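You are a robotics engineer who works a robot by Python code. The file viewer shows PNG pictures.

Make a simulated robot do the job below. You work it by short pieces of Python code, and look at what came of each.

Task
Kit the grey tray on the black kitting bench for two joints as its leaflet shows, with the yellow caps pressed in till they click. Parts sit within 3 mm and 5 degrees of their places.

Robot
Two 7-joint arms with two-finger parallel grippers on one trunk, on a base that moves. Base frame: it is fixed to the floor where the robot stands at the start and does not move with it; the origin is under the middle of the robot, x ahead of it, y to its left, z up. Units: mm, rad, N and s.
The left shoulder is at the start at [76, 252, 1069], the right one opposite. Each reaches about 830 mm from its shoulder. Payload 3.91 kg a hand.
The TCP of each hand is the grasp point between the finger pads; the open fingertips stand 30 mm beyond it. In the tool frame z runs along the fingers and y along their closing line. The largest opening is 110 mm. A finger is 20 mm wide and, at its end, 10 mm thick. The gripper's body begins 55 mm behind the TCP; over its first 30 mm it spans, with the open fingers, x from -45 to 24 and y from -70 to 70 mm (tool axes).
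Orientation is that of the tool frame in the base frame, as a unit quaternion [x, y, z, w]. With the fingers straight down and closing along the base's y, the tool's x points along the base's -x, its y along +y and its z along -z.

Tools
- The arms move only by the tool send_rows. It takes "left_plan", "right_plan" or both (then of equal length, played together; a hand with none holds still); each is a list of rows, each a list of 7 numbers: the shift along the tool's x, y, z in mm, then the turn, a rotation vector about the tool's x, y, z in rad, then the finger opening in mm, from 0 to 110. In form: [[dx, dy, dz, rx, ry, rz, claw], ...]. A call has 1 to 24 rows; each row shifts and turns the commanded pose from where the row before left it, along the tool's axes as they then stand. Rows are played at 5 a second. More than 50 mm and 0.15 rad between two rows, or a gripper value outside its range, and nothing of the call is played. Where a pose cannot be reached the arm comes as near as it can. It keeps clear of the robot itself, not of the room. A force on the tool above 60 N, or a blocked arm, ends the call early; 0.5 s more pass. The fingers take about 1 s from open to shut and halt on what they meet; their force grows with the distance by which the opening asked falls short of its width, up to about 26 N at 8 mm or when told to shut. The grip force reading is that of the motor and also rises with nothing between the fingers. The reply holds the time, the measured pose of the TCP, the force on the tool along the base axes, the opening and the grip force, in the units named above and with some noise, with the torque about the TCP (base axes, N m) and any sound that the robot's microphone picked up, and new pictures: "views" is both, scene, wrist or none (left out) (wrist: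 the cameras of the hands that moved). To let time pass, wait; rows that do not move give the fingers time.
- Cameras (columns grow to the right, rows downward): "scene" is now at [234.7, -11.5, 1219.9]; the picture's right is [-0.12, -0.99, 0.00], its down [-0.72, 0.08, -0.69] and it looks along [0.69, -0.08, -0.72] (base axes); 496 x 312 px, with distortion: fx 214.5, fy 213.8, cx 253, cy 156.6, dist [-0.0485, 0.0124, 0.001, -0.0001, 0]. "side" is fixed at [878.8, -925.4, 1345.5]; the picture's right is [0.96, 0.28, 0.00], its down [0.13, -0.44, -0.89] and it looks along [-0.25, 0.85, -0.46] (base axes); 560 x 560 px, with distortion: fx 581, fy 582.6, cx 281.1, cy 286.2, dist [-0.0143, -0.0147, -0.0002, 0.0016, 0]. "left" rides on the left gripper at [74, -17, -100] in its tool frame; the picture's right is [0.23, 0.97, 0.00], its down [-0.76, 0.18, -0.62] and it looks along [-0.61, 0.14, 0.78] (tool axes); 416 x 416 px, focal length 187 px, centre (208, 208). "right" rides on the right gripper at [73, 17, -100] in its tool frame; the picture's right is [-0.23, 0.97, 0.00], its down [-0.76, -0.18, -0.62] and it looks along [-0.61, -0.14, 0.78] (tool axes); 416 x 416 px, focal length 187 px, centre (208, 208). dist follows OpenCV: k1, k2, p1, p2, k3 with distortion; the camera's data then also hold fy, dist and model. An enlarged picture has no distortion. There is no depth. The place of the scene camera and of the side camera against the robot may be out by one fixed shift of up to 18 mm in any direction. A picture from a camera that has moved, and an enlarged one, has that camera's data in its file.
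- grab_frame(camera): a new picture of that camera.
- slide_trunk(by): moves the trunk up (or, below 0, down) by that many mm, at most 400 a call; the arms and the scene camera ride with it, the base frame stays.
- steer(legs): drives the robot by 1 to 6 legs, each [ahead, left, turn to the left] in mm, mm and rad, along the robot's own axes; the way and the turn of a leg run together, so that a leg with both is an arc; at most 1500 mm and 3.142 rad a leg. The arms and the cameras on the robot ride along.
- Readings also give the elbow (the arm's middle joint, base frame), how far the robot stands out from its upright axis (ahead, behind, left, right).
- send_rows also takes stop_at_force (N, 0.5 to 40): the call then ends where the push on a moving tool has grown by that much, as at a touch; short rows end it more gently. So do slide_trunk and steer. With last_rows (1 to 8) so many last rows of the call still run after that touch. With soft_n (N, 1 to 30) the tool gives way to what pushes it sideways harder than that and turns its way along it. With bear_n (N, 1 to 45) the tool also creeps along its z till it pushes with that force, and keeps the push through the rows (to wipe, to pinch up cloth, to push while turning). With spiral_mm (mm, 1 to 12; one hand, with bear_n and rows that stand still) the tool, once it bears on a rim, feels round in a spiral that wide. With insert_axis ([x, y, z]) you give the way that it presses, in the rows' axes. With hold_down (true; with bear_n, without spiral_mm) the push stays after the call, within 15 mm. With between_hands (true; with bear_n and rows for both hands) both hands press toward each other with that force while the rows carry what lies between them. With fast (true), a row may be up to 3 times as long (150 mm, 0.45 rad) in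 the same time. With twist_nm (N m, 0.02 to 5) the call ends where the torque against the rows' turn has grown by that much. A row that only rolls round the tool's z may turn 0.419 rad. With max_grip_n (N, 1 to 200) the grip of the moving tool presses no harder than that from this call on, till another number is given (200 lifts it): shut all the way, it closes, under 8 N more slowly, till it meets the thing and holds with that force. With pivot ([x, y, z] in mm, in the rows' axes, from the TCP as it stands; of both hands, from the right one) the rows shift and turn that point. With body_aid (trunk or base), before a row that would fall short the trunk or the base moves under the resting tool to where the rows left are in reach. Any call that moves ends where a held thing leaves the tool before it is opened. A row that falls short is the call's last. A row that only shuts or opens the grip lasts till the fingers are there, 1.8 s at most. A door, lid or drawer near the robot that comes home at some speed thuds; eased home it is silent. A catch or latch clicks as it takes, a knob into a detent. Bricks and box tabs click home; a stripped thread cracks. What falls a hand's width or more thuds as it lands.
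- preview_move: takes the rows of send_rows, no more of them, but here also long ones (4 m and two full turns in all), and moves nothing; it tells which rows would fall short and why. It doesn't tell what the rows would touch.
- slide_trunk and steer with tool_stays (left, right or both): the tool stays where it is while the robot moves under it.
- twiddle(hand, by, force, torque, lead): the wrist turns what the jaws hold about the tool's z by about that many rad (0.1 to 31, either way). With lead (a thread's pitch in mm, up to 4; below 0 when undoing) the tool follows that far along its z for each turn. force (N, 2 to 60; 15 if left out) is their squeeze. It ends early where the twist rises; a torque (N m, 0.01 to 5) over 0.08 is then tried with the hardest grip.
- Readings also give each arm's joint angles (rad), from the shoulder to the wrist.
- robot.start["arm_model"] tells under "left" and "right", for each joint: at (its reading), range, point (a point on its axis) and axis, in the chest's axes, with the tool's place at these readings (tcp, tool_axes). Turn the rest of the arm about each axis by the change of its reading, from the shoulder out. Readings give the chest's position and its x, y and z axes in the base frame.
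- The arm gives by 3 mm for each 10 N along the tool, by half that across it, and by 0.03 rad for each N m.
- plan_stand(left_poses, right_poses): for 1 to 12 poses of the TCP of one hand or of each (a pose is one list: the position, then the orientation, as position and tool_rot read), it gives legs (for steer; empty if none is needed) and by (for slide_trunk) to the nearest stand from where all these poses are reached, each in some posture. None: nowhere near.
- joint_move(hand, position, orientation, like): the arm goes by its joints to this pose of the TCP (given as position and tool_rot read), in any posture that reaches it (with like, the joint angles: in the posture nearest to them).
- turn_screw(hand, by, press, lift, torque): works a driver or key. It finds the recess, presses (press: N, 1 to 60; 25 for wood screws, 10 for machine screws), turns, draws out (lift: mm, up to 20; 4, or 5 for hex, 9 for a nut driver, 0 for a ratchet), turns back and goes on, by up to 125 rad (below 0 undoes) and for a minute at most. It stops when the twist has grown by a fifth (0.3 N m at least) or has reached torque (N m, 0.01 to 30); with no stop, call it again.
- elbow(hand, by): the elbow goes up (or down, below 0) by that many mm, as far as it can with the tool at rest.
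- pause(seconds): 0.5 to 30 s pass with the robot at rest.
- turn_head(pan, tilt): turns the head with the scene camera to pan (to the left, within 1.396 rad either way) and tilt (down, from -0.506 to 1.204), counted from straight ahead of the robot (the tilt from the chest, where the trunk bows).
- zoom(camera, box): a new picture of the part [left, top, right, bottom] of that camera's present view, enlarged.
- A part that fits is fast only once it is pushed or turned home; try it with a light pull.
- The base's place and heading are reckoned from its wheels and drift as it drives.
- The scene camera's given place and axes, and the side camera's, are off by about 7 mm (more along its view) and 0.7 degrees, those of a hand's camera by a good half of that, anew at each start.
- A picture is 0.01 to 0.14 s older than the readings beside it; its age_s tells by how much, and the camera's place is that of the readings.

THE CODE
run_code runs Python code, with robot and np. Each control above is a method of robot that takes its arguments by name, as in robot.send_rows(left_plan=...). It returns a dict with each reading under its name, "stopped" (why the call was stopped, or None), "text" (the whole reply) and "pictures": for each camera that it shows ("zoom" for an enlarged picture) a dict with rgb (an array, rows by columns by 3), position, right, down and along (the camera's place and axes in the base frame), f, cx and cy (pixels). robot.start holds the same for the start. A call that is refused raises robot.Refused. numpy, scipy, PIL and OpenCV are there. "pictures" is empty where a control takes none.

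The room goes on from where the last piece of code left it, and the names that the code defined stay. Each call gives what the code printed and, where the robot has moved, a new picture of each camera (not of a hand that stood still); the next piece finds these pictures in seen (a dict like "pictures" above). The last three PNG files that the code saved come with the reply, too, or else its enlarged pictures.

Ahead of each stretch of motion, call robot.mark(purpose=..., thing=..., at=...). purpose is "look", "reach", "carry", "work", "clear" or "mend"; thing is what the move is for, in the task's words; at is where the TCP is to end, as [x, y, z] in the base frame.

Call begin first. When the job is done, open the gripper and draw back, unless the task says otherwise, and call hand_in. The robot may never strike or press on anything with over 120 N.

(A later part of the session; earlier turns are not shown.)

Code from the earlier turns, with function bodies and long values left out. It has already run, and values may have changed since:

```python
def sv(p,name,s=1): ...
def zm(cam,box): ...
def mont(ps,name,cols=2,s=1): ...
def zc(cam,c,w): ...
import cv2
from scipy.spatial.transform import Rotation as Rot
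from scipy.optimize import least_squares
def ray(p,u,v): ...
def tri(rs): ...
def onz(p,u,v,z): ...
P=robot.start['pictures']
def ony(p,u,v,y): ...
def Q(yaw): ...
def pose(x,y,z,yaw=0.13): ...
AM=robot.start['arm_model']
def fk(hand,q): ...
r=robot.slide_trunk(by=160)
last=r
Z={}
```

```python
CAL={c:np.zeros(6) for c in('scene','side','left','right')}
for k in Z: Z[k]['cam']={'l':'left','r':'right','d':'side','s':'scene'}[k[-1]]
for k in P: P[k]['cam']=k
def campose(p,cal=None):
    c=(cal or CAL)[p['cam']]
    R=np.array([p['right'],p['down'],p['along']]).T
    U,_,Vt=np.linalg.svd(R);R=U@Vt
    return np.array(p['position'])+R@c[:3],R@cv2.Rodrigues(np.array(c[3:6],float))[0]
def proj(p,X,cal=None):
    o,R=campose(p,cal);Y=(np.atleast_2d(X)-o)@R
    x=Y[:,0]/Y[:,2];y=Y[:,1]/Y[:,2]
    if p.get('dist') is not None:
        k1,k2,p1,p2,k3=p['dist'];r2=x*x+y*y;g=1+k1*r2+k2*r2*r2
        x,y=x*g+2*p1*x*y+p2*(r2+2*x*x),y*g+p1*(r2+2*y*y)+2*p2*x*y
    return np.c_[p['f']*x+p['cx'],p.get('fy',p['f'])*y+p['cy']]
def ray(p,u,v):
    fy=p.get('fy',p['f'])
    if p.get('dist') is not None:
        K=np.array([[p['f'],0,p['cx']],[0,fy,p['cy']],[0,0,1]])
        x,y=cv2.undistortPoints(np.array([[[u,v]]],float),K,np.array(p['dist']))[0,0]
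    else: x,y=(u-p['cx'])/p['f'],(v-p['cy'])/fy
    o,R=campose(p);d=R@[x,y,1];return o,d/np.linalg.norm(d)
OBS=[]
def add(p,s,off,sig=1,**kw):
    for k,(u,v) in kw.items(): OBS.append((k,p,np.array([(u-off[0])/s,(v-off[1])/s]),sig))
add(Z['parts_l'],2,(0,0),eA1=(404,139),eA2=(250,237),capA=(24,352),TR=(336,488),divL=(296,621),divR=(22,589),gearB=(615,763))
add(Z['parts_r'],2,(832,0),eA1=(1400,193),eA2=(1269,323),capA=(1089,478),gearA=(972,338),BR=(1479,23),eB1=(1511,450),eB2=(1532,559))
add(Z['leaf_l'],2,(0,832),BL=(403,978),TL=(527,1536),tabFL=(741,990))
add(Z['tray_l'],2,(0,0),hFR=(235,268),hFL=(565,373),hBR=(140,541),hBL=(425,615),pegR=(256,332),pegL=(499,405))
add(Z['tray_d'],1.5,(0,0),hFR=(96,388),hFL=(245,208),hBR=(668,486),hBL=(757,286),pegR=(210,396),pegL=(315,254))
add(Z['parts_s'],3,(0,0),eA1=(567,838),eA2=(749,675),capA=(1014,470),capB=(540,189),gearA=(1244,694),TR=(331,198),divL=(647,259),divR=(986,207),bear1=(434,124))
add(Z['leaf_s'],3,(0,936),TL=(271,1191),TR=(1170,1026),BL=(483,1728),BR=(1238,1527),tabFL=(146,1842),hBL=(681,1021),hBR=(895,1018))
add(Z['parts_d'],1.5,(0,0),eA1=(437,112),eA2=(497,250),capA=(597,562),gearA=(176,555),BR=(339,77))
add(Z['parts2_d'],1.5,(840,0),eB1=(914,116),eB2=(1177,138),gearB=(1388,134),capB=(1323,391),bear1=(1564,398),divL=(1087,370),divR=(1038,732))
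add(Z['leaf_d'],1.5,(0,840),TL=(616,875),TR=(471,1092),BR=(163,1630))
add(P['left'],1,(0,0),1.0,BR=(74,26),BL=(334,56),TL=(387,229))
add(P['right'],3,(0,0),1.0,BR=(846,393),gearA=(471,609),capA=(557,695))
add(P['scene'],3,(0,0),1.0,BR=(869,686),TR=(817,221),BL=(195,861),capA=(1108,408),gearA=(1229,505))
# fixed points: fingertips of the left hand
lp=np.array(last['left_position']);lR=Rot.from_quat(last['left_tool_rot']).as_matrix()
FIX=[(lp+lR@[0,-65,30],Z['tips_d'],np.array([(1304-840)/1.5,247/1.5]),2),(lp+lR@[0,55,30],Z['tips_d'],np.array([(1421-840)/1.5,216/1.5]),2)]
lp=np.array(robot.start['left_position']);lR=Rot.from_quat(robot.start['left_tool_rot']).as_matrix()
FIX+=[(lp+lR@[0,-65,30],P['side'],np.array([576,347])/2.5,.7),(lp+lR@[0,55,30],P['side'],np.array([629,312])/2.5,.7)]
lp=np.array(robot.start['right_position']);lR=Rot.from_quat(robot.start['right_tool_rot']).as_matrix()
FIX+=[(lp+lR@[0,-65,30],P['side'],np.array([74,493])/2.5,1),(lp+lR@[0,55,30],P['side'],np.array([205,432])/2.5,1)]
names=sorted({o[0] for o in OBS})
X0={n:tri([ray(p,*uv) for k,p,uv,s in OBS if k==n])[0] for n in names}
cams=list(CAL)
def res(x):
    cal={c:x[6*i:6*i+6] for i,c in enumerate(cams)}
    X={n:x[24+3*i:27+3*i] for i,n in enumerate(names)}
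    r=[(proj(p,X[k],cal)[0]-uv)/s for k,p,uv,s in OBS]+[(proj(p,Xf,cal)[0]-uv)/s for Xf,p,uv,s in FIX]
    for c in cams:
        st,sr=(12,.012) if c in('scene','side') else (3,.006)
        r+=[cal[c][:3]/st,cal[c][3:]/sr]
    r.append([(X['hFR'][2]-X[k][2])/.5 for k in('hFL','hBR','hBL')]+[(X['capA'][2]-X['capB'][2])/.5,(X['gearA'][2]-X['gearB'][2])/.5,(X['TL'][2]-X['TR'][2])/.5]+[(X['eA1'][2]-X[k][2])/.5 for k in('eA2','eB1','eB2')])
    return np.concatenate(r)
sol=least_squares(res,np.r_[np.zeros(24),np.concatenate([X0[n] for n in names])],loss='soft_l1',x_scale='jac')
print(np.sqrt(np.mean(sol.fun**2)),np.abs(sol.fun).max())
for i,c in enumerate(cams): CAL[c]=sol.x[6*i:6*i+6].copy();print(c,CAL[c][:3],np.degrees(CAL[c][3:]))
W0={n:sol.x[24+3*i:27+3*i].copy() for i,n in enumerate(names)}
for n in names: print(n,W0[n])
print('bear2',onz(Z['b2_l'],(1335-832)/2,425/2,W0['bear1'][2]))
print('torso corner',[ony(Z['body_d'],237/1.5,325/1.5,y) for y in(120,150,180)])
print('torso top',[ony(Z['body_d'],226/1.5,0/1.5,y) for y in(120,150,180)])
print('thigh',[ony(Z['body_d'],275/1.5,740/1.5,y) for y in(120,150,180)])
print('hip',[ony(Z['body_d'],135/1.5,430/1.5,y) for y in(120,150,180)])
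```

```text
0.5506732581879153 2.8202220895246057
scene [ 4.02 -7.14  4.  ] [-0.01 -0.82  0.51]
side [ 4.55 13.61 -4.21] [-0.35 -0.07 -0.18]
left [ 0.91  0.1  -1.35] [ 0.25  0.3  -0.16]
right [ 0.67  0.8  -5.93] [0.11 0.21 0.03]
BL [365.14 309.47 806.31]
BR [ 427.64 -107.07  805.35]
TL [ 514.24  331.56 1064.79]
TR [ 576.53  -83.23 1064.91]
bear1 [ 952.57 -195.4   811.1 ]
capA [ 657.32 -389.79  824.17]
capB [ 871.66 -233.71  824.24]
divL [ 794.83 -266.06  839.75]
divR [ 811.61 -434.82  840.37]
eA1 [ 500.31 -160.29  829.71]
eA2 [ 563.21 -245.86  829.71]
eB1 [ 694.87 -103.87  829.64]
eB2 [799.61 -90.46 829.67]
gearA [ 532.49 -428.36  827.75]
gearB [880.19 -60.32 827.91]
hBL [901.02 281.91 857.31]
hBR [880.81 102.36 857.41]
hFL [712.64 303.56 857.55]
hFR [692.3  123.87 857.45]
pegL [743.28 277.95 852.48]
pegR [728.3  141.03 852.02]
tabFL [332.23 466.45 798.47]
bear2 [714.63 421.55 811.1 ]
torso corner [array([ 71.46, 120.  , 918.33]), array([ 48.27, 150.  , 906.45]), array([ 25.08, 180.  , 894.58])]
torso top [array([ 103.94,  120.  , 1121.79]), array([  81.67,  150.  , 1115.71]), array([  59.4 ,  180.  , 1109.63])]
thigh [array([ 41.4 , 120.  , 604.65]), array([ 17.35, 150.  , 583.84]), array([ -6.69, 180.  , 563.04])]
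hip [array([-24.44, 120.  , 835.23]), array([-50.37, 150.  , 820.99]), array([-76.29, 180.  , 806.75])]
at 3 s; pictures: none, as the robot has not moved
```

```python
def rd(a): return np.radians(a)
def Qm(psi_deg): return Q(rd(psi_deg)).as_matrix()
def chest_of(r): return np.array(r['chest position']),np.array(r['chest axes']).T
def fkw(hand,q,ch):
    pts,axs,t,R=fk(hand,q);c,C=ch
    return pts@C.T+c,axs@C.T,C@t+c,C@R
RNG=np.array(AM['right']['range'])
def ikstep(hand,q,ch,p,R,n=8):
    q=np.array(q,float)
    for i in range(n):
        pts,axs,t,Rt=fkw(hand,q,ch)
        e=np.r_[(p-t)/1000,0.3*Rot.from_matrix(R@Rt.T).as_rotvec()]
        if np.linalg.norm(e)<1e-4: break
        J=np.r_[np.cross(axs,(t-pts)/1000).T,0.3*axs.T]
        dq=J.T@np.linalg.solve(J@J.T+1e-5*np.eye(6),e)
        m=np.abs(dq).max()
        if m>.3: dq*=.3/m
        q=np.clip(q+dq,RNG[:,0],RNG[:,1])
    return q,np.linalg.norm(e)*1000
# test the least-motion guess on the trunk move
c0,C0=chest_of(robot.start);c1,C1=chest_of(last)
q=np.array(robot.start['right_joint angles'])
for s in np.linspace(0,1,20):
    C=Rot.from_rotvec(s*Rot.from_matrix(C1@C0.T).as_rotvec()).as_matrix()@C0
    q,e=ikstep('right',q,(c0+(c1-c0)*s,C),np.array(robot.start['right_position'])*(1-s)+np.array(last['right_position'])*s,Qm(0))
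print(q,last['right_joint angles'])
a,b=np.meshgrid(np.linspace(0,1,30),np.linspace(0,1,15))
LEAF=W0['BR']+a.reshape(-1,1)*(W0['BL']-W0['BR'])+b.reshape(-1,1)*(W0['TR']-W0['BR'])
def segd(A,B,X=LEAF):
    t=np.clip((X-A)@(B-A)/np.dot(B-A,B-A),0,1);return np.linalg.norm(X-A-t[:,None]*(B-A),axis=1).min()
def clear(q,ch,hand='right'):
    pts,_,t,_=fkw(hand,q,ch);return min(segd(pts[1],pts[3]),segd(pts[3],pts[5]))
def chest_at(x,y,h):
    Rz=Rot.from_euler('z',rd(h)).as_matrix();return np.array([x,y,0])+Rz@[5,0,1244],Rz@C1
def postures(ch,p,R,n=60,seed=0):
    g=np.random.default_rng(seed);out=[]
    for i in range(n):
        q,e=ikstep('right',RNG[:,0]+g.random(7)*(RNG[:,1]-RNG[:,0]),ch,p,R,40)
        if e<1: out.append(q)
    return out
ch=chest_at(250,170,30)
for q in sorted(postures(ch,np.array([803,-350,900.]),Qm(-84.3),100),key=lambda q:fkw('right',q,ch)[0][3][2]):
    print(q,fkw('right',q,ch)[0][3].round(),round(clear(q,ch)))
```

```text
[-0.04  2.49  0.59  2.    2.44 -1.36  0.74] [-0.052, 2.466, 0.614, 2.007, 2.424, -1.372, 0.756]
[ 0.57  0.55  1.16  1.37 -0.14 -2.    0.72] [ 587. -154.  991.] 46
[ 0.62  0.53  1.19  1.37 -0.21 -1.99  0.67] [ 595. -144.  993.] 38
[ 0.66  0.52  1.22  1.37  2.86  1.98 -2.52] [ 602. -135.  995.] 30
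[ 0.31  0.66  0.99  1.37 -2.86  1.98 -2.14] [ 545. -210.  995.] 97
[ 0.31  0.66  0.99  1.37 -2.86  1.98 -2.14] [ 545. -210.  995.] 97
[ 0.28  0.68  0.97  1.37  0.33 -1.97  1.04] [ 540. -217.  998.] 104
[ 0.23  0.71  0.94  1.37  0.41 -1.95  1.09] [ 533. -229. 1003.] 114
[ 0.23  0.71  0.94  1.37  0.42 -1.95  1.09] [ 533. -229. 1003.] 115
[ 0.77  0.49  1.3   1.37  2.7   1.94 -2.62] [ 621. -116. 1005.] 17
[ 0.81  0.48  1.33  1.37 -0.51 -1.92  0.48] [ 629. -108. 1010.] 8
[ 0.06  0.81  0.85  1.37  0.66 -1.86  1.24] [ 514. -264. 1025.] 146
[-0.14  0.93  0.76  1.37 -2.22  1.72 -1.76] [ 500. -300. 1062.] 175
[-0.16  0.94  0.76  1.37 -2.21  1.71 -1.75] [ 499. -302. 1065.] 177
[ 2.97  2.19 -2.39  1.37  0.95 -1.7   1.4 ] [ 498. -305. 1068.] 179
[ 1.18  0.44  1.61  1.37  2.15  1.67 -2.94] [ 687.  -64. 1075.] 65
[ 1.21  0.44  1.63  1.37 -1.03 -1.65  0.19] [ 691.  -63. 1082.] 71
[-0.28  1.02  0.73  1.37 -2.08  1.62 -1.69] [ 496. -318. 1090.] 189
[-0.28  1.02  0.73  1.37 -2.07  1.62 -1.69] [ 496. -318. 1090.] 189
[ 2.84  2.11 -2.42  1.37  1.09 -1.6   1.46] [ 496. -320. 1094.] 191
[ 2.8   2.09 -2.42  1.37 -2.02  1.58 -1.67] [ 496. -324. 1101.] 193
[ 2.74  2.06 -2.43  1.37 -1.96  1.53 -1.65] [ 496. -330. 1114.] 198
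[ 2.72  2.05 -2.43  1.37 -1.95  1.52 -1.64] [ 496. -331. 1118.] 199
[ 1.37  0.46  1.75  1.37 -1.2  -1.51  0.12] [ 708.  -58. 1118.] 99
[-0.49  1.13  0.72  1.37 -1.89  1.47 -1.62] [ 497. -335. 1130.] 204
[ 1.44  0.47  1.8   1.37 -1.28 -1.45  0.1 ] [ 714.  -58. 1136.] 112
[-0.54  1.16  0.72  1.37 -1.85  1.43 -1.61] [ 499. -338. 1140.] 207
[ 2.47  1.93 -2.4   1.37  1.38 -1.36  1.55] [ 502. -343. 1160.] 212
[-0.73  1.23  0.76  1.37  1.42 -1.33  1.55] [ 504. -344. 1169.] 214
[ 2.34  1.89 -2.36  1.37 -1.69  1.29 -1.58] [ 507. -345. 1177.] 216
[ 2.18  1.84 -2.28  1.37 -1.61  1.22 -1.58] [ 513. -346. 1196.] 220
[ 2.15  1.84 -2.27  1.37  1.55 -1.21  1.56] [ 514. -346. 1198.] 220
[ 1.7   0.55  1.99  1.37 -1.57 -1.19  0.06] [ 727.  -73. 1203.] 154
[-1.13  1.33  0.95  1.37  1.6  -1.17  1.56] [ 519. -346. 1210.] 222
[-1.15  1.34  0.96  1.37 -1.53  1.16 -1.58] [ 519. -346. 1212.] 223
[-1.15  1.34  0.96  1.37  1.61 -1.16  1.56] [ 519. -346. 1212.] 223
[-1.15  1.34  0.96  1.37  1.61 -1.16  1.56] [ 519. -346. 1212.] 223
[-1.15  1.34  0.96  1.37  1.61 -1.16  1.56] [ 519. -346. 1212.] 223
[ 1.75  1.77 -2.02  1.37  1.69 -1.09  1.56] [ 527. -344. 1228.] 225
[ 1.75  1.77 -2.02  1.37 -1.45  1.09 -1.58] [ 527. -344. 1228.] 225
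[ 1.8   0.59  2.06  1.37 -1.69 -1.09  0.07] [ 728.  -85. 1228.] 169
[ 1.6   1.76 -1.92  1.37 -1.41  1.06 -1.59] [ 531. -342. 1236.] 226
[ 1.51  1.76 -1.85  1.37 -1.39  1.04 -1.59] [ 534. -341. 1241.] 227
[ 1.87  0.62  2.11  1.37 -1.78 -1.02  0.08] [ 726.  -95. 1246.] 178
[ 1.18  1.75 -1.61  1.37 -1.31  0.98 -1.61] [ 543. -336. 1255.] 229
[ 1.06  1.75 -1.52  1.37 -1.28  0.96 -1.62] [ 546. -335. 1260.] 229
[ 1.94  0.66  2.15  1.37 -1.87 -0.95  0.1 ] [ 723. -106. 1261.] 186
[ 0.83  1.75 -1.35  1.37  1.93 -0.91  1.51] [ 552. -330. 1269.] 230
[ 0.82  1.75 -1.34  1.37  1.93 -0.91  1.5 ] [ 553. -330. 1270.] 230
[ 0.81  1.75 -1.33  1.37 -1.21  0.91 -1.64] [ 553. -330. 1270.] 230
[ 0.77  1.76 -1.3   1.37 -1.2   0.9  -1.64] [ 554. -329. 1272.] 230
[-1.15  2.46 -0.96  1.37 -1.95 -0.9   0.13] [ 720. -115. 1272.] 191
[ 2.    0.69  2.18  1.37 -1.96 -0.9   0.13] [ 720. -116. 1273.] 192
[ 2.06  0.73  2.22  1.37 -2.06 -0.83  0.17] [ 715. -128. 1286.] 199
[ 0.42  1.79 -1.06  1.37 -1.07  0.83 -1.69] [ 567. -320. 1287.] 231
[ 2.11  0.75  2.25  1.37 -2.14 -0.79  0.2 ] [ 711. -137. 1294.] 203
[ 0.26  1.81 -0.96  1.37  2.14 -0.79  1.42] [ 575. -314. 1295.] 232
[ 2.14  0.77  2.26  1.37  0.95  0.77 -2.92] [ 708. -143. 1299.] 205
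[ 0.1   1.84 -0.87  1.37 -0.91  0.75 -1.76] [ 584. -306. 1303.] 232
[ 2.97  1.22  2.39  1.37  2.49 -0.66  1.24] [ 606. -285. 1318.] 232
[ 2.85  1.18  2.41  1.37  2.64 -0.62  1.14] [ 618. -272. 1325.] 231
[ 2.41  0.94  2.38  1.37 -2.75 -0.6   0.55] [ 675. -200. 1327.] 221
[-0.72  2.2  -0.76  1.37 -2.76 -0.6   0.56] [ 674. -201. 1328.] 222
[ 2.75  1.13  2.43  1.37  2.81 -0.59  1.04] [ 630. -259. 1329.] 230
[ 2.46  0.97  2.39  1.37 -2.86 -0.59  0.62] [ 668. -210. 1330.] 223
[-0.68  2.17 -0.75  1.37 -2.86 -0.59  0.62] [ 668. -210. 1330.] 223
[-0.68  2.17 -0.75  1.37 -2.86 -0.59  0.62] [ 668. -210. 1330.] 223
[-0.68  2.17 -0.75  1.37 -2.86 -0.59  0.62] [ 668. -210. 1330.] 223
[ 2.46  0.97  2.39  1.37 -2.86 -0.59  0.62] [ 668. -210. 1330.] 223
[-0.42  2.03 -0.72  1.37  2.86 -0.59  1.  ] [ 633. -255. 1330.] 230
[ 2.72  1.11  2.43  1.37  2.86 -0.59  1.  ] [ 633. -255. 1330.] 230
[-0.42  2.03 -0.72  1.37  2.86 -0.59  1.  ] [ 633. -255. 1330.] 230
[ 2.72  1.11  2.43  1.37  2.86 -0.59  1.  ] [ 633. -255. 1330.] 230
[-0.68  2.17 -0.75  1.37 -2.86 -0.59  0.62] [ 668. -210. 1330.] 223
[-0.68  2.17 -0.75  1.37 -2.86 -0.59  0.62] [ 668. -210. 1330.] 223
at 3 s; pictures: none, as the robot has not moved
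```

```python
rL=(831,269);rR=(816,131)
seq=[((803,-350),850,-84.3),((797,203),875,-6.4),((532,-203),845,104),(rL,865,61.6),((747,-97),845,-14.7),(rR,865,61.6),
((532,-428),852,-40),(rL,880,30),((880,-60),852,-10),(rR,880,20),((657,-390),842,-30),(rL,880,20),((872,-234),842,-20),(rR,880,10),((953,-195),831,-10),((728,141),868,-6.4),((715,422),831,30),((743,278),868,-6.4)]
def simjob(ch,q,verbose=False):
    p=np.array([803,-350,900.]);psi=-84.3;mc=1e9;me=0;mv=0
    for (xy,z,ps) in seq:
        lc=1e9;lv=0;le=0
        for tp,tps,k in [(np.r_[xy,930],ps,0),(np.r_[xy,z],ps,1),(np.r_[xy,930],ps,0)]:
            n=int(max(np.linalg.norm(tp-p)/20,abs(tps-psi)/4))+1
            for s in np.arange(1,n+1)/n:
                q2,e=ikstep('right',q,ch,p+(tp-p)*s,Qm(psi+(tps-psi)*s),5)
                lv=max(lv,np.abs(q2-q).max());q=q2;le=max(le,e);lc=min(lc,clear(q,ch))
            p,psi=tp,tps
            if k and verbose: print(xy,q,fkw('right',q,ch)[0][3].round(),round(lc),round(le,1),round(lv,2))
        mc=min(mc,lc);me=max(me,le);mv=max(mv,lv)
    return round(mc),round(me,1),round(mv,2)
import time;t0=time.time()
ch=chest_at(250,170,30)
for q0 in ([-0.5,1.13,0.72,1.37,1.25,-1.47,1.52],[1.7,.55,1.99,1.37,-1.57,-1.19,.06],[0.82,1.75,-1.34,1.37,1.93,-.91,1.5]):
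    q,e=ikstep('right',q0,ch,np.array([803,-350,900.]),Qm(-84.3),30)
    print(simjob(ch,q,True),time.time()-t0)
```

```text
(803, -350) [-0.4   1.13  0.52  1.27  1.26 -1.34  1.5 ] [ 506. -329. 1120.] 197 0.0 0.07
(797, 203) [-1.15  2.57  0.74  1.56  1.77 -0.84  1.52] [ 729.  -34. 1277.] 193 30.5 0.15
(532, -203) [-1.04  0.52  0.69  2.37  0.84 -1.32 -1.32] [ 265. -323. 1132.] 63 30.6 0.29
(831, 269) [ 1.03  0.32 -0.72  1.21  0.7  -1.71 -0.05] [ 656.   16. 1034.] 13 31.0 0.23
(747, -97) [-0.04  0.73  0.26  1.95  0.77 -1.77  0.85] [ 481. -249.  997.] 4 0.2 0.08
(816, 131) [ 0.76  0.64 -0.56  1.61  0.81 -1.76 -0.07] [ 633. -115. 1016.] 13 0.0 0.06
(532, -428) [-0.69  0.34  1.25  1.74  0.95 -1.62  0.25] [ 265. -273. 1045.] 30 0.0 0.11
(831, 269) [ 1.03  0.31 -0.7   1.24  0.7  -1.76  0.51] [ 657.   16. 1036.] 7 1.5 0.1
(880, -60) [ 0.53  0.84 -0.18  1.43  0.86 -1.66  0.71] [ 604. -199. 1034.] 25 0.0 0.05
(816, 131) [ 0.75  0.62 -0.51  1.64  0.79 -1.83  0.64] [ 632. -110. 1013.] 10 0.0 0.04
(657, -390) [-0.56  0.63  1.01  1.62  0.95 -1.58  0.33] [ 360. -306. 1046.] 24 0.0 0.1
(831, 269) [ 1.04  0.33 -0.72  1.24  0.72 -1.75  0.69] [ 659.   14. 1039.] 16 0.0 0.11
(872, -234) [ 0.22  1.06  0.05  1.25  1.07 -1.46  0.57] [ 570. -273. 1080.] 28 0.0 0.05
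(816, 131) [ 0.78  0.65 -0.56  1.64  0.83 -1.8   0.84] [ 637. -116. 1021.] 16 0.0 0.05
(953, -195) [ 0.82  0.91 -0.32  0.75  0.93 -1.43  0.23] [ 651. -187. 1082.] 32 0.0 0.09
(728, 141) [ 0.61  0.64 -0.57  1.92  0.77 -1.85  1.32] [ 602. -133.  994.] 23 0.9 0.11
(715, 422) [ 1.12 -0.04 -1.    0.93  0.7  -1.56  0.77] [ 613.  132. 1047.] 3 1.2 0.09
(743, 278) [ 0.89  0.33 -0.76  1.54  0.68 -1.83  1.36] [ 629.   -3. 1001.] 1 0.0 0.06
(1, np.float64(31.0), np.float64(0.29)) 0.7663288116455078
(803, -350) [ 1.59  0.58  2.1   1.27 -1.53 -1.12  0.09] [ 721.  -84. 1174.] 136 0.0 0.04
(797, 203) [ 2.05 -0.4   2.57  1.57 -1.95 -0.69 -0.16] [ 607.  218. 1297.] 167 56.1 0.08
(532, -203) [ 0.43 -0.31  1.61  2.37 -0.23 -2.01 -3.  ] [421.  61. 921.] 2 135.3 0.28
(831, 269) [ 0.94 -0.38  0.46  1.21 -0.59 -1.76 -0.82] [ 539.  174. 1022.] 1 118.4 0.13
(747, -97) [ 0.88 -0.3   1.29  1.95 -0.74 -1.8  -0.64] [541. 128. 987.] 2 15.8 0.08
(816, 131) [ 0.83 -0.4   0.7   1.61 -0.69 -1.84 -1.24] [514. 160. 996.] 2 5.8 0.04
(532, -428) [ 0.84  0.56  2.13  1.74 -0.82 -1.73 -1.24] [ 621. -134. 1012.] 2 20.2 0.06
(831, 269) [ 0.95 -0.38  0.45  1.24 -0.59 -1.8  -0.27] [ 540.  176. 1024.] 1 91.8 0.15
(880, -60) [ 0.9  -0.02  0.97  1.43 -0.58 -1.81 -0.29] [601.  62. 993.] 1 5.1 0.05
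(816, 131) [ 0.84 -0.4   0.69  1.64 -0.7  -1.88 -0.52] [517. 162. 999.] 2 4.3 0.04
(657, -390) [ 0.86  0.4   1.83  1.62 -0.74 -1.75 -1.01] [ 625.  -85. 1000.] 1 7.7 0.05
(831, 269) [ 0.95 -0.39  0.46  1.24 -0.6  -1.8  -0.1 ] [ 539.  178. 1026.] 3 44.3 0.09
(872, -234) [ 0.92  0.28  1.24  1.25 -0.59 -1.73 -0.42] [ 639.  -33. 1009.] 2 8.4 0.05
(816, 131) [ 0.85 -0.4   0.7   1.64 -0.71 -1.87 -0.35] [ 518.  163. 1000.] 2 17.2 0.05
(953, -195) [ 1.06  0.43  1.08  0.75 -0.56 -1.53 -0.32] [ 676.  -64. 1058.] 2 0.9 0.09
(728, 141) [ 0.52 -0.4   0.39  1.92 -0.54 -2.    0.09] [441. 127. 951.] 2 88.7 0.11
(715, 422) [ 0.89 -0.38 -0.15  0.93 -0.2  -1.67  0.34] [ 519.  183. 1019.] 0 83.5 0.09
(743, 278) [ 0.66 -0.4   0.15  1.54 -0.45 -1.93  0.5 ] [473. 153. 975.] 2 36.7 0.06
(0, np.float64(137.5), np.float64(0.28)) 1.7168285846710205
(803, -350) [ 0.79  1.65 -1.4   1.27  1.96 -0.83  1.47] [ 569. -322. 1240.] 217 0.0 0.03
(797, 203) [ 1.15  0.69 -1.16  1.56  1.09 -1.55  1.41] [ 690.  -86. 1087.] 73 0.0 0.06
(532, -203) [ 0.82  1.93 -1.92  2.37  0.54 -0.57 -0.32] [ 506. -344. 1308.] 65 36.6 0.09
(831, 269) [ 1.22  0.45 -1.14  1.21  1.04 -1.53  0.11] [ 691.   -5. 1083.] 65 38.1 0.1
(747, -97) [ 0.57  1.5  -0.98  1.95  1.25 -1.03  1.29] [ 591. -306. 1200.] 80 0.0 0.08
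(816, 131) [ 1.01  0.83 -1.    1.61  1.07 -1.54  0.09] [ 671. -141. 1080.] 68 0.0 0.07
(532, -428) [ 1.1   2.13 -2.22  1.74  2.12 -0.36  0.3 ] [ 429. -358. 1325.] 93 0.0 0.08
(831, 269) [ 1.13  0.4  -0.92  1.24  0.89 -1.66  0.6 ] [ 677.    1. 1061.] 46 0.0 0.14
(880, -60) [ 0.66  1.04 -0.55  1.43  1.11 -1.47  0.84] [ 625. -227. 1087.] 58 0.0 0.05
(816, 131) [ 0.89  0.76 -0.77  1.64  0.97 -1.68  0.76] [ 657. -133. 1053.] 45 0.0 0.04
(657, -390) [ 0.68  1.89 -1.72  1.62  2.22 -0.41  0.31] [ 526. -337. 1307.] 65 0.0 0.14
(831, 269) [ 1.09  0.37 -0.84  1.24  0.82 -1.7   0.74] [ 670.    6. 1052.] 36 0.1 0.28
(872, -234) [ 0.26  1.24 -0.25  1.25  1.31 -1.29  0.64] [ 583. -289. 1126.] 47 0.1 0.07
(816, 131) [ 0.84  0.71 -0.67  1.64  0.91 -1.73  0.9 ] [ 648. -126. 1039.] 33 0.0 0.06
(953, -195) [ 0.85  0.95 -0.46  0.75  1.05 -1.39  0.25] [ 652. -193. 1091.] 51 0.0 0.09
(728, 141) [ 0.68  0.72 -0.69  1.92  0.86 -1.77  1.39] [ 620. -145. 1015.] 36 0.0 0.11
(715, 422) [ 1.15 -0.02 -1.07  0.93  0.77 -1.54  0.8 ] [ 619.  130. 1053.] 16 0.0 0.09
(743, 278) [ 0.93  0.37 -0.84  1.54  0.76 -1.79  1.41] [ 642.  -10. 1013.] 15 0.0 0.07
(15, np.float64(38.1), np.float64(0.28)) 2.5515358448028564
at 3 s; pictures: none, as the robot has not moved
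```

```python
def ik_q1(ch,p,R,q1,seed=None):
    s=np.array([q1,1.2,-1.9,1.4,1.5,-1.0,0.5]) if seed is None else np.array(seed,float)
    def f(x):
        _,_,t,Rt=fkw('right',np.r_[q1,x],ch)
        return np.r_[(p-t)/1000,0.3*Rot.from_matrix(R@Rt.T).as_rotvec()]
    o=least_squares(f,s[1:],bounds=(RNG[1:,0],RNG[1:,1]))
    return np.r_[q1,o.x],np.linalg.norm(o.fun)*1000
def simline(ch,q,wps):
    lc=1e9;le=0;lv=0
    for (p,psi),(tp,tps) in zip(wps[:-1],wps[1:]):
        n=int(max(np.linalg.norm(tp-p)/20,abs(tps-psi)/4))+1
        for s in np.arange(1,n+1)/n:
            q2,e=ikstep('right',q,ch,p+(tp-p)*s,Qm(psi+(tps-psi)*s),5)
            lv=max(lv,np.abs(q2-q).max());q=q2;le=max(le,e);lc=min(lc,clear(q,ch))
    return q,round(lc),round(le,1),round(lv,2)
for st in [(250,170,30),(250,190,30)]:
  ch=chest_at(*st)
  for q1 in (1.8,):
    for i in range(0,len(seq),2):
        (a,za,pa),(b,zb,pb)=seq[i],seq[i+1]
        q,e=ik_q1(ch,np.r_[a,za],Qm(pa),q1)
        o=simline(ch,q,[(np.r_[a,za],pa),(np.r_[a,920],pa),(np.r_[b,930],pb),(np.r_[b,zb],pb)])
        print(a,q,round(e,1),'->',*o)
  q,e=ik_q1(ch,np.array([803,-350,900.]),Qm(-84.3),1.8);print(simjob(ch,q,st[1]==170))
```

```text
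(803, -350) [ 1.8   1.68 -2.27  1.27  1.8  -0.92  1.51] 0.0 -> [ 1.69  0.69 -1.96  1.56  1.49 -1.12  1.54] 154 0.0 0.07
(532, -203) [ 1.8   2.33 -2.45  2.37  0.86 -1.02 -1.03] 0.0 -> [ 1.71  0.43 -2.06  1.21  1.7  -1.06  0.2 ] 56 25.9 0.11
(747, -97) [ 1.8   1.5  -2.26  1.95  1.28 -0.95  1.33] 0.0 -> [ 1.75  0.84 -2.09  1.61  1.52 -1.02  0.24] 151 0.0 0.07
(532, -428) [ 1.8   2.49 -2.19  1.74  1.44 -0.97  0.51] 0.0 -> [ 1.65  0.48 -1.89  1.24  1.58 -1.17  0.77] 107 0.0 0.09
(880, -60) [ 1.8   1.15 -2.23  1.43  1.68 -0.93  0.94] 0.0 -> [ 1.84  0.83 -2.18  1.64  1.57 -1.    0.97] 172 0.0 0.05
(657, -390) [ 1.8   2.12 -2.23  1.62  1.53 -0.92  0.56] 0.0 -> [ 1.61  0.49 -1.82  1.24  1.53 -1.21  0.95] 141 0.0 0.08
(872, -234) [ 1.8   1.39 -2.32  1.25  1.85 -0.88  0.63] 0.0 -> [ 1.84  0.83 -2.17  1.64  1.57 -1.    1.15] 172 0.0 0.07
(953, -195) [ 1.8   1.06 -2.57  0.91  2.31 -0.84  0.27] 15.9 -> [ 2.    0.71 -2.47  1.92  1.46 -0.8   1.81] 162 1.8 0.11
(715, 422) [ 1.8  -0.18 -2.57  0.97  2.3  -0.81  0.84] 3.9 -> [ 2.02  0.21 -2.57  1.54  1.98 -0.67  1.64] 168 13.1 0.08
(803, -350) [ 1.77  1.68 -2.24  1.27  1.81 -0.92  1.51] [ 554. -331. 1221.] 216 0.0 0.06
(797, 203) [ 1.67  0.7  -1.93  1.56  1.48 -1.14  1.54] [ 727.  -67. 1197.] 151 0.0 0.06
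(532, -203) [ 1.65  2.22 -2.42  2.37  0.83 -0.9  -0.91] [ 374. -369. 1242.] 65 33.2 0.13
(831, 269) [ 1.61  0.47 -1.87  1.21  1.56 -1.16  0.21] [ 723.    7. 1177.] 64 34.7 0.11
(747, -97) [ 1.65  1.5  -2.11  1.95  1.28 -0.96  1.32] [ 602. -299. 1218.] 149 0.0 0.09
(816, 131) [ 1.66  0.87 -1.96  1.61  1.46 -1.09  0.23] [ 717. -123. 1199.] 151 0.0 0.06
(532, -428) [ 1.84  2.52 -2.18  1.74  1.41 -1.01  0.5 ] [ 284. -349. 1209.] 129 9.7 0.07
(831, 269) [ 1.65  0.48 -1.89  1.24  1.58 -1.17  0.77] [ 725.    5. 1189.] 110 0.9 0.09
(880, -60) [ 1.64  1.19 -2.    1.43  1.59 -1.01  0.95] [ 673. -221. 1206.] 164 0.0 0.05
(816, 131) [ 1.7   0.88 -1.96  1.64  1.48 -1.12  0.96] [ 717. -127. 1208.] 156 0.0 0.04
(657, -390) [ 1.92  2.17 -2.25  1.62  1.45 -1.01  0.55] [ 398. -368. 1198.] 165 0.0 0.07
(831, 269) [ 1.66  0.48 -1.9   1.24  1.59 -1.17  0.95] [ 725.    5. 1191.] 148 0.0 0.08
(872, -234) [ 1.63  1.41 -2.1   1.25  1.79 -0.92  0.64] [ 626. -278. 1213.] 164 0.0 0.06
(816, 131) [ 1.71  0.88 -1.98  1.64  1.48 -1.11  1.14] [ 718. -126. 1210.] 157 0.0 0.05
(953, -195) [ 1.46  1.08 -1.94  0.75  1.98 -1.02  0.28] [ 683. -195. 1171.] 142 0.0 0.09
(728, 141) [ 1.69  0.89 -2.02  1.92  1.31 -1.1   1.74] [ 716. -131. 1204.] 154 0.0 0.11
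(715, 422) [ 1.53  0.01 -1.89  0.93  1.55 -1.16  0.97] [ 662.  144. 1145.] 113 0.0 0.09
(743, 278) [ 1.66  0.5  -1.94  1.54  1.46 -1.14  1.73] [ 726.   -0. 1190.] 148 0.0 0.08
(64, np.float64(34.7), np.float64(0.13))
(803, -350) [ 1.8   1.67 -2.29  1.2   1.87 -0.92  1.42] 0.0 -> [ 1.69  0.75 -1.97  1.61  1.47 -1.12  1.53] 154 0.0 0.08
(532, -203) [ 1.8   2.38 -2.42  2.33  0.91 -1.01 -1.14] 0.0 -> [ 1.73  0.49 -2.08  1.27  1.69 -1.04  0.21] 55 10.8 0.11
(747, -97) [ 1.8   1.55 -2.26  1.93  1.29 -0.95  1.26] 0.0 -> [ 1.75  0.89 -2.09  1.64  1.5  -1.02  0.22] 146 0.0 0.07
(532, -428) [ 1.8   2.47 -2.19  1.66  1.49 -0.97  0.44] 0.0 -> [ 1.64  0.55 -1.87  1.3   1.55 -1.18  0.78] 107 0.0 0.09
(880, -60) [ 1.8   1.19 -2.23  1.43  1.69 -0.93  0.9 ] 0.0 -> [ 1.84  0.88 -2.18  1.67  1.55 -1.    0.95] 172 0.0 0.05
(657, -390) [ 1.8   2.11 -2.24  1.55  1.58 -0.92  0.48] 0.0 -> [ 1.61  0.55 -1.81  1.3   1.51 -1.21  0.95] 141 0.0 0.08
(872, -234) [ 1.8   1.4  -2.34  1.2   1.9  -0.88  0.56] 0.0 -> [ 1.85  0.88 -2.2   1.67  1.56 -1.    1.13] 173 0.0 0.07
(953, -195) [ 1.8   1.08 -2.57  0.9   2.31 -0.84  0.23] 19.5 -> [ 2.01  0.78 -2.48  1.95  1.42 -0.82  1.79] 155 1.9 0.15
(715, 422) [ 1.8  -0.1  -2.5   1.05  2.17 -0.81  0.9 ] 0.0 -> [ 2.03  0.27 -2.57  1.6   1.92 -0.66  1.67] 172 12.8 0.08
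(63, np.float64(18.6), np.float64(0.13))
at 3 s; pictures: none, as the robot has not moved
```

```python
x0,y0,h0=last['robot x, y, heading']
th=rd(30)-h0
d=Rot.from_euler('z',-h0-th/2).apply([248-x0,170-y0,0])/(np.sin(th/2)/(th/2))
print(d,th)
robot.mark(purpose='reach',thing='blue divider',at=[803,-350,852])
last=robot.steer(legs=[[float(d[0]),float(d[1]),float(th)]])
print(last['text'])
```

```text
[289.27  95.63   0.  ] 0.5185987755982988
t: 9.2
left_position: [623.5, 480.0, 1269.8]
left_tool_rot: [-0.233, 0.973, -0.001, -0.001]
left_contact_force: [-0.1, -0.6, -0.4]
left_wrist_torque: [0.0, 0.03, -0.05]
left_grip_width: 109.9
left_grasp_force: 0.0
left_joint angles: [2.026, 0.37, -1.255, 1.351, -1.422, 2.009, -2.089]
left_elbow: [376.2, 609.3, 1324.3]
right_position: [665.8, 83.6, 1267.2]
right_tool_rot: [-0.232, 0.973, 0.001, 0.002]
right_contact_force: [-0.6, 0.0, -0.5]
right_wrist_torque: [0.01, 0.0, -0.03]
right_grip_width: 110.0
right_grasp_force: 0.1
right_joint angles: [-0.049, 2.464, 0.614, 2.009, 2.424, -1.372, 0.756]
right_elbow: [545.7, -198.9, 1495.2]
trunk travel left (down, up): [-493.0, 21.0]
robot x, y, heading: [239.1, 147.2, 0.468]
stands out: [544.0, 280.0, 423.0, 526.0]
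chest position: [239.7, 151.0, 1246.3]
chest axes: [[0.8718, 0.4415, -0.2122], [-0.4518, 0.8921, 0.0], [0.1893, 0.0959, 0.9772]]
head pan, tilt: [-0.117, 0.805]
stops so far: 1
stopped in leg 1: the robot was blocked (the scanner: something stands in the base's way); the commanded pose is now the measured one
at 9 s; pictures: scene, right, left, side
```

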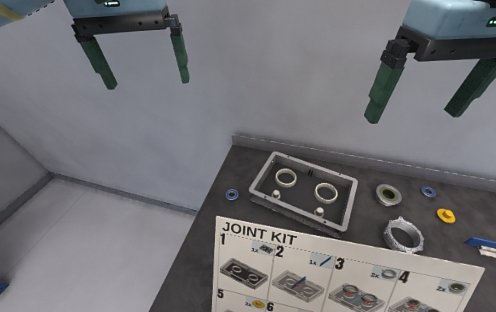

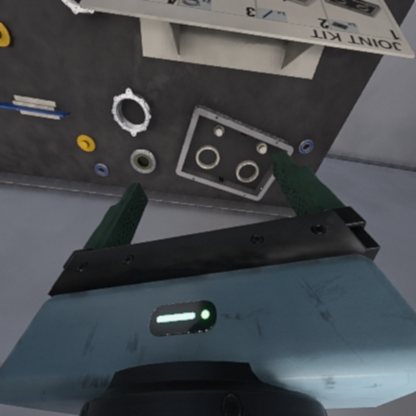

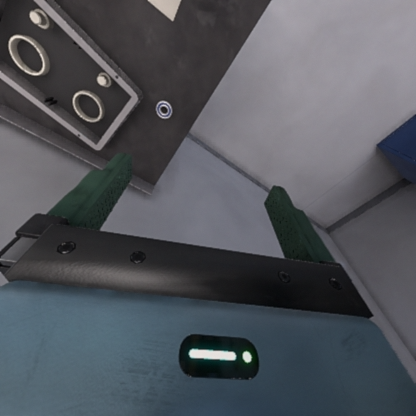

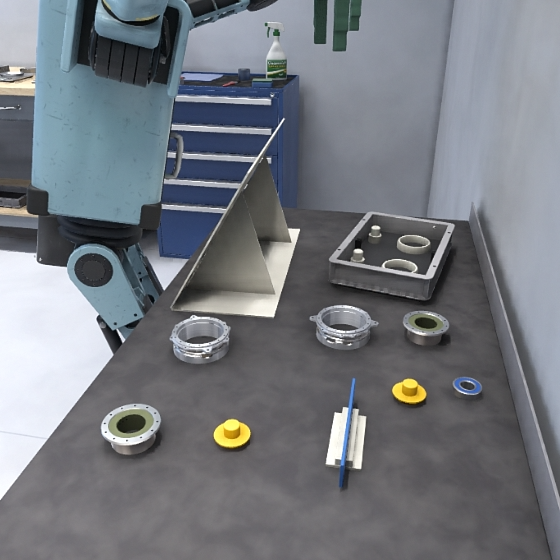

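```python
FULL={}
def full(cam):
    r=robot.grab_frame(camera=cam);p=r['pictures'][cam];p['cam']=cam;FULL[cam]=p;return p
def shot(cam,X,size=None,w=None,n=1,fresh=True):
    p=full(cam) if fresh or cam not in FULL else FULL[cam]
    X=np.array(X,float);H,Wd=p['rgb'].shape[:2]
    if w is None:
        a=np.linspace(0,2*np.pi,12);uv=proj(p,X+size/2*np.c_[np.cos(a),np.sin(a),0*a])
        c=(uv.max(0)+uv.min(0))/2;e=np.ptp(uv,axis=0);w=max(e[0],e[1]*Wd/H,Wd/6)
    else: c=proj(p,X)[0]
    w=min(w,Wd);h=w*H/Wd
    c=np.clip(c,[w/2,h/2],[Wd-w/2,H-h/2])
    zs=[zm(cam,[c[0]-w/2,c[1]-h/2,c[0]+w/2,c[1]+h/2]) for i in range(n)]
    z=dict(zs[0]);z['cam']=cam
    for k in('rgb','position','right','down','along'): z[k]=np.mean([np.asarray(a[k],float) for a in zs],0)
    return z
np.set_printoptions(precision=4)
for i in range(3):
    r=robot.grab_frame(camera='right');p=r['pictures']['right'];print(r.keys(),p['position'],p['right'],p['down'],p['along'])
print(seen['right']['position'],seen['right']['right'],last['right_position'],last['right_tool_rot'])
np.set_printoptions(precision=2)
TC=np.array([797,203,850.])
V1={c:shot(c,TC,330,n=3) for c in('right','left','scene','side')}
mont([cv2.resize(V1[c]['rgb'],None,fx=s,fy=s,interpolation=cv2.INTER_CUBIC).clip(0,255) for c,s in(('right',2),('left',2),('scene',1.68),('side',1.5))],'a.png',2,1)
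sv(zm('side',[40,180,240,380]),'b.png',1.5)
```

```text
dict_keys(['stopped', 'text', 'taken', 'pictures']) [ 591.4   64.6 1368.6] [-0.2381  0.9712 -0.0008] [0.7578 0.1862 0.6253] [ 0.6074  0.1483 -0.7804]
dict_keys(['stopped', 'text', 'taken', 'pictures']) [ 591.4   64.6 1368.6] [-0.2381  0.9712 -0.0008] [0.7578 0.1862 0.6253] [ 0.6074  0.1483 -0.7804]
dict_keys(['stopped', 'text', 'taken', 'pictures']) [ 591.4   64.6 1368.6] [-0.2381  0.9712 -0.0008] [0.7578 0.1862 0.6253] [ 0.6074  0.1483 -0.7804]
[ 591.4   64.6 1368.6] [-0.2381  0.9712 -0.0008] [665.8, 83.6, 1267.2] [-0.232, 0.973, 0.001, 0.002]
at 9 s; pictures: a.png, b.png
```

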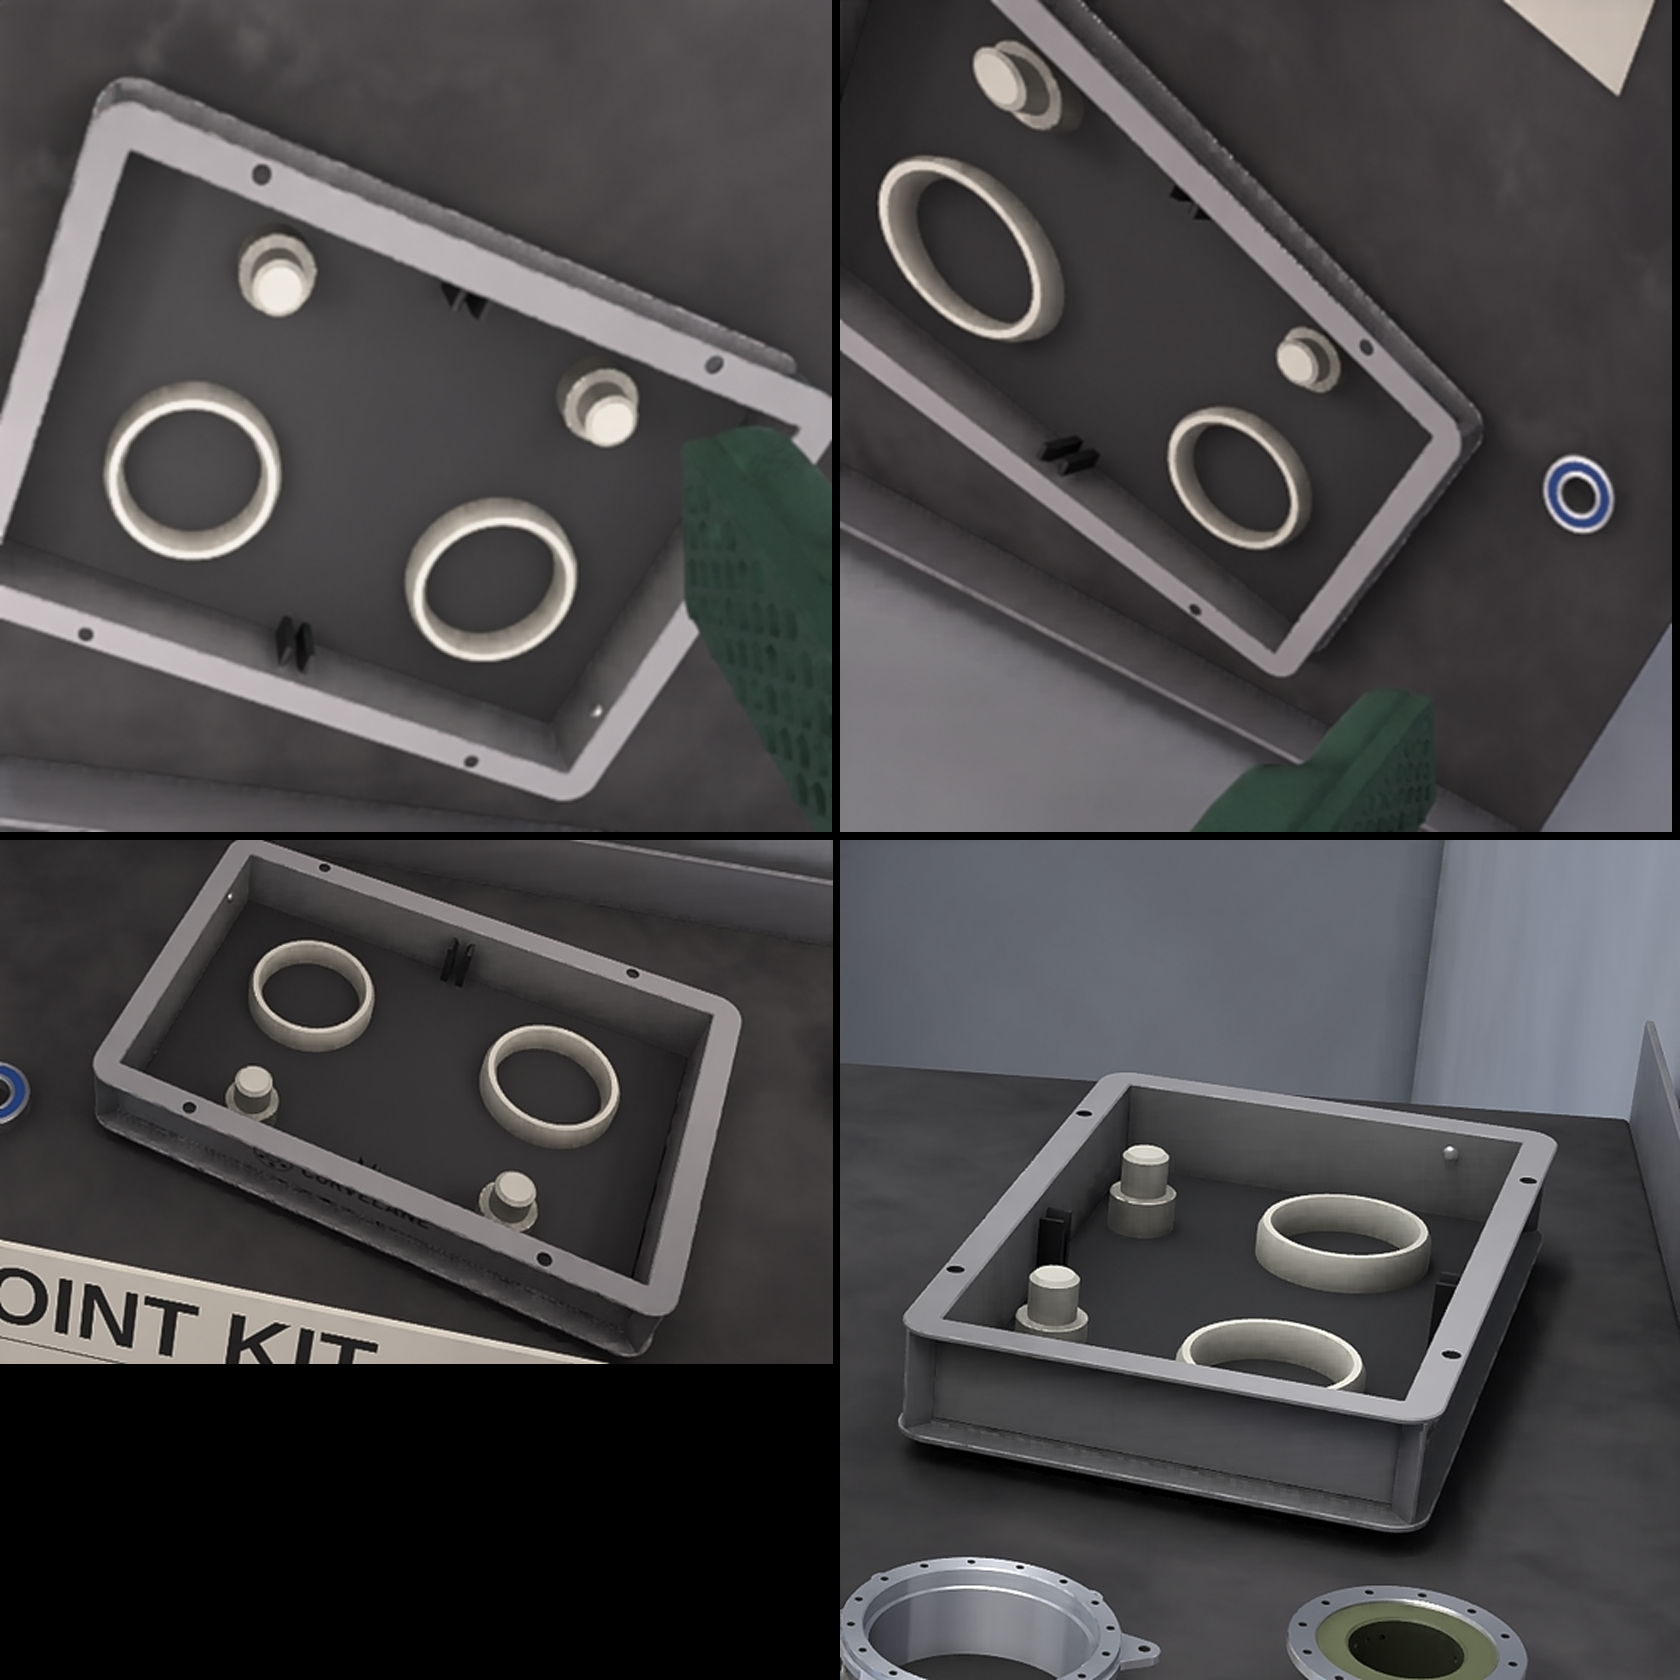

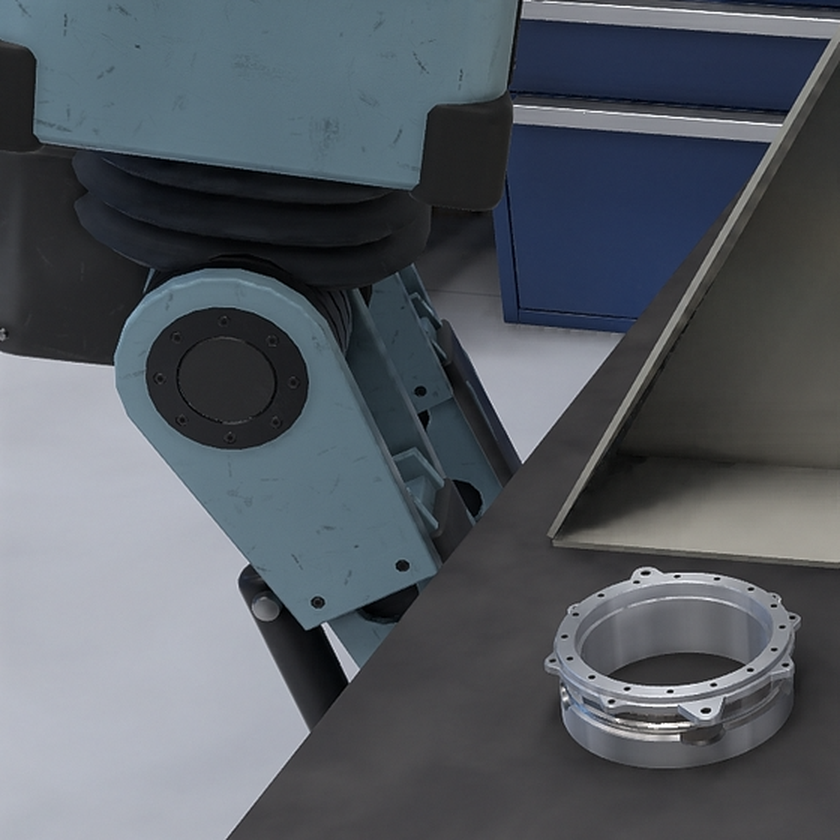

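```python
from scipy.ndimage import map_coordinates,gaussian_filter1d,gaussian_filter
def chan(p,c):
    a=np.asarray(p['rgb'],float)
    return {'g':a.mean(2),'b':a[...,2]-a[...,0],'y':a[...,0]-a[...,2],'gr':a[...,1]-a[...,2],'B':a[...,2],'R':a[...,0]}[c]
def samp(p,img,X):
    uv=proj(p,X.reshape(-1,3))-.5
    return map_coordinates(img,[uv[:,1],uv[:,0]],order=1,cval=np.nan).reshape(X.shape[:-1])
def rect(p,C,half,n=500,yaw=0):
    # view from above: up = +x (turned by yaw), left = +y
    g=(np.arange(n)+.5-n/2)/n*2*half;a,b=np.meshgrid(-g,-g,indexing='ij')
    c,s=np.cos(rd(yaw)),np.sin(rd(yaw))
    X=np.stack([C[0]+c*a-s*b,C[1]+s*a+c*b,C[2]+0*a],-1)
    uv=(proj(p,X.reshape(-1,3))-.5).reshape(n,n,2).astype(np.float32)
    return cv2.remap(np.asarray(p['rgb'],np.float32),uv[...,0],uv[...,1],cv2.INTER_CUBIC).clip(0,255).astype(np.uint8)
def blob(p,X,r,search,sign=-1,c='g'):
    st=r/6;n=int((search+2*r)/st);g=np.arange(-n,n+1)*st;a,b=np.meshgrid(g,g,indexing='ij')
    I=samp(p,chan(p,c),np.stack([X[0]+a,X[1]+b,X[2]+0*a],-1))
    if np.isnan(I).mean()>.5: return None
    I=np.nan_to_num(I,nan=np.nanmedian(I)).astype(np.float32)
    k=np.hypot(*np.meshgrid(np.arange(-9,10),np.arange(-9,10)))
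    T=gaussian_filter((k<=6)*1.*sign,1).astype(np.float32)
    M=cv2.matchTemplate(I,T,cv2.TM_CCOEFF_NORMED,mask=(k<=9.2).astype(np.float32));M=np.nan_to_num(M,posinf=0,neginf=0)
    A=cv2.matchTemplate(I,T,cv2.TM_CCOEFF,mask=(k<=9.2).astype(np.float32))
    Sx=M*M*A
    i,j=np.unravel_index(np.argmax(Sx[1:-1,1:-1]),Sx[1:-1,1:-1].shape);i+=1;j+=1
    di=.5*(Sx[i-1,j]-Sx[i+1,j])/(Sx[i-1,j]-2*Sx[i,j]+Sx[i+1,j]);dj=.5*(Sx[i,j-1]-Sx[i,j+1])/(Sx[i,j-1]-2*Sx[i,j]+Sx[i,j+1])
    return np.array([X[0]+(i+9+di-n)*st,X[1]+(j+9+dj-n)*st,X[2]]),M[i,j]
def circ(p,X,r,sign,c='g',w=1.5,ang=None,fixr=False,its=3,R=None):
    # sign=+1: brighter outside
    X=np.array(X,float);a=rd(np.arange(0,360,3.) if ang is None else np.asarray(ang,float))
    R=np.eye(3) if R is None else R
    u=np.c_[np.cos(a),np.sin(a),0*a]
    for it in range(its):
        t=np.linspace(-w,w,61)
        I=samp(p,chan(p,c),X+(u@R.T)[:,None]*(r+t)[None,:,None])
        G=np.nan_to_num(sign*gaussian_filter1d(I,3,axis=1,order=1),nan=-1)
        k=G.argmax(1);m=G.max(1);ok=(k>2)&(k<58)&(m>.25*np.percentile(m,80))&(m>0)
        if ok.sum()<6: return None
        Pp=u[ok,:2]*(r+t[k[ok]])[:,None]
        f=lambda x:np.linalg.norm(Pp-x[:2],axis=1)-(r if fixr else x[2])
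        o=least_squares(f,[0,0,r],loss='cauchy',f_scale=.15)
        X+=R@np.r_[o.x[:2],0];r=r if fixr else o.x[2];w=max(w*.7,min(w,.7))
    return X,r,float(np.median(np.abs(o.fun))),int((np.abs(o.fun)<.3).sum())
for c in V1:
    for n in('hFR','hFL','hBR','hBL'):
        o=blob(V1[c],W0[n],3,14)
        if o: print(c,n,o[0]-W0[n],round(float(o[1]),2))
PC=np.array([850,-150,825.])
V2={c:shot(c,PC,330,n=3) for c in('right','scene','side')}
V3={c:shot(c,[803,-350,825],220,n=3) for c in('right','side')}
mont([rect(V2[c],np.r_[PC[:2],829],170,800) for c in V2]+[cv2.resize(V3['right']['rgb'],(800,800))],'a.png',2)
```

```text
right hFR [ 4.36 -7.99  0.  ] 0.97
right hFL [ 6.39 -9.52  0.  ] 0.96
right hBR [  3.22 -10.     0.  ] 0.98
right hBL [  5.24 -11.09   0.  ] 0.97
left hFL [ 6.47 -8.21  0.  ] 0.96
left hBR [13.21 -3.86  0.  ] 0.44
left hBL [  6.19 -10.55   0.  ] 0.95
scene hFR [ 6.14 -5.06  0.  ] 0.92
scene hFL [ 8.58 -4.96  0.  ] 0.92
scene hBR [ 6.24 -7.58  0.  ] 0.92
scene hBL [ 8.76 -7.19  0.  ] 0.92
side hFR [ 0.09 -0.04  0.  ] 0.94
side hFL [-0.04 -0.37  0.  ] 0.95
side hBR [ 0.21 -0.67  0.  ] 0.92
side hBL [ 0.01 -0.47  0.  ] 0.95
at 9 s; pictures: a.png
```

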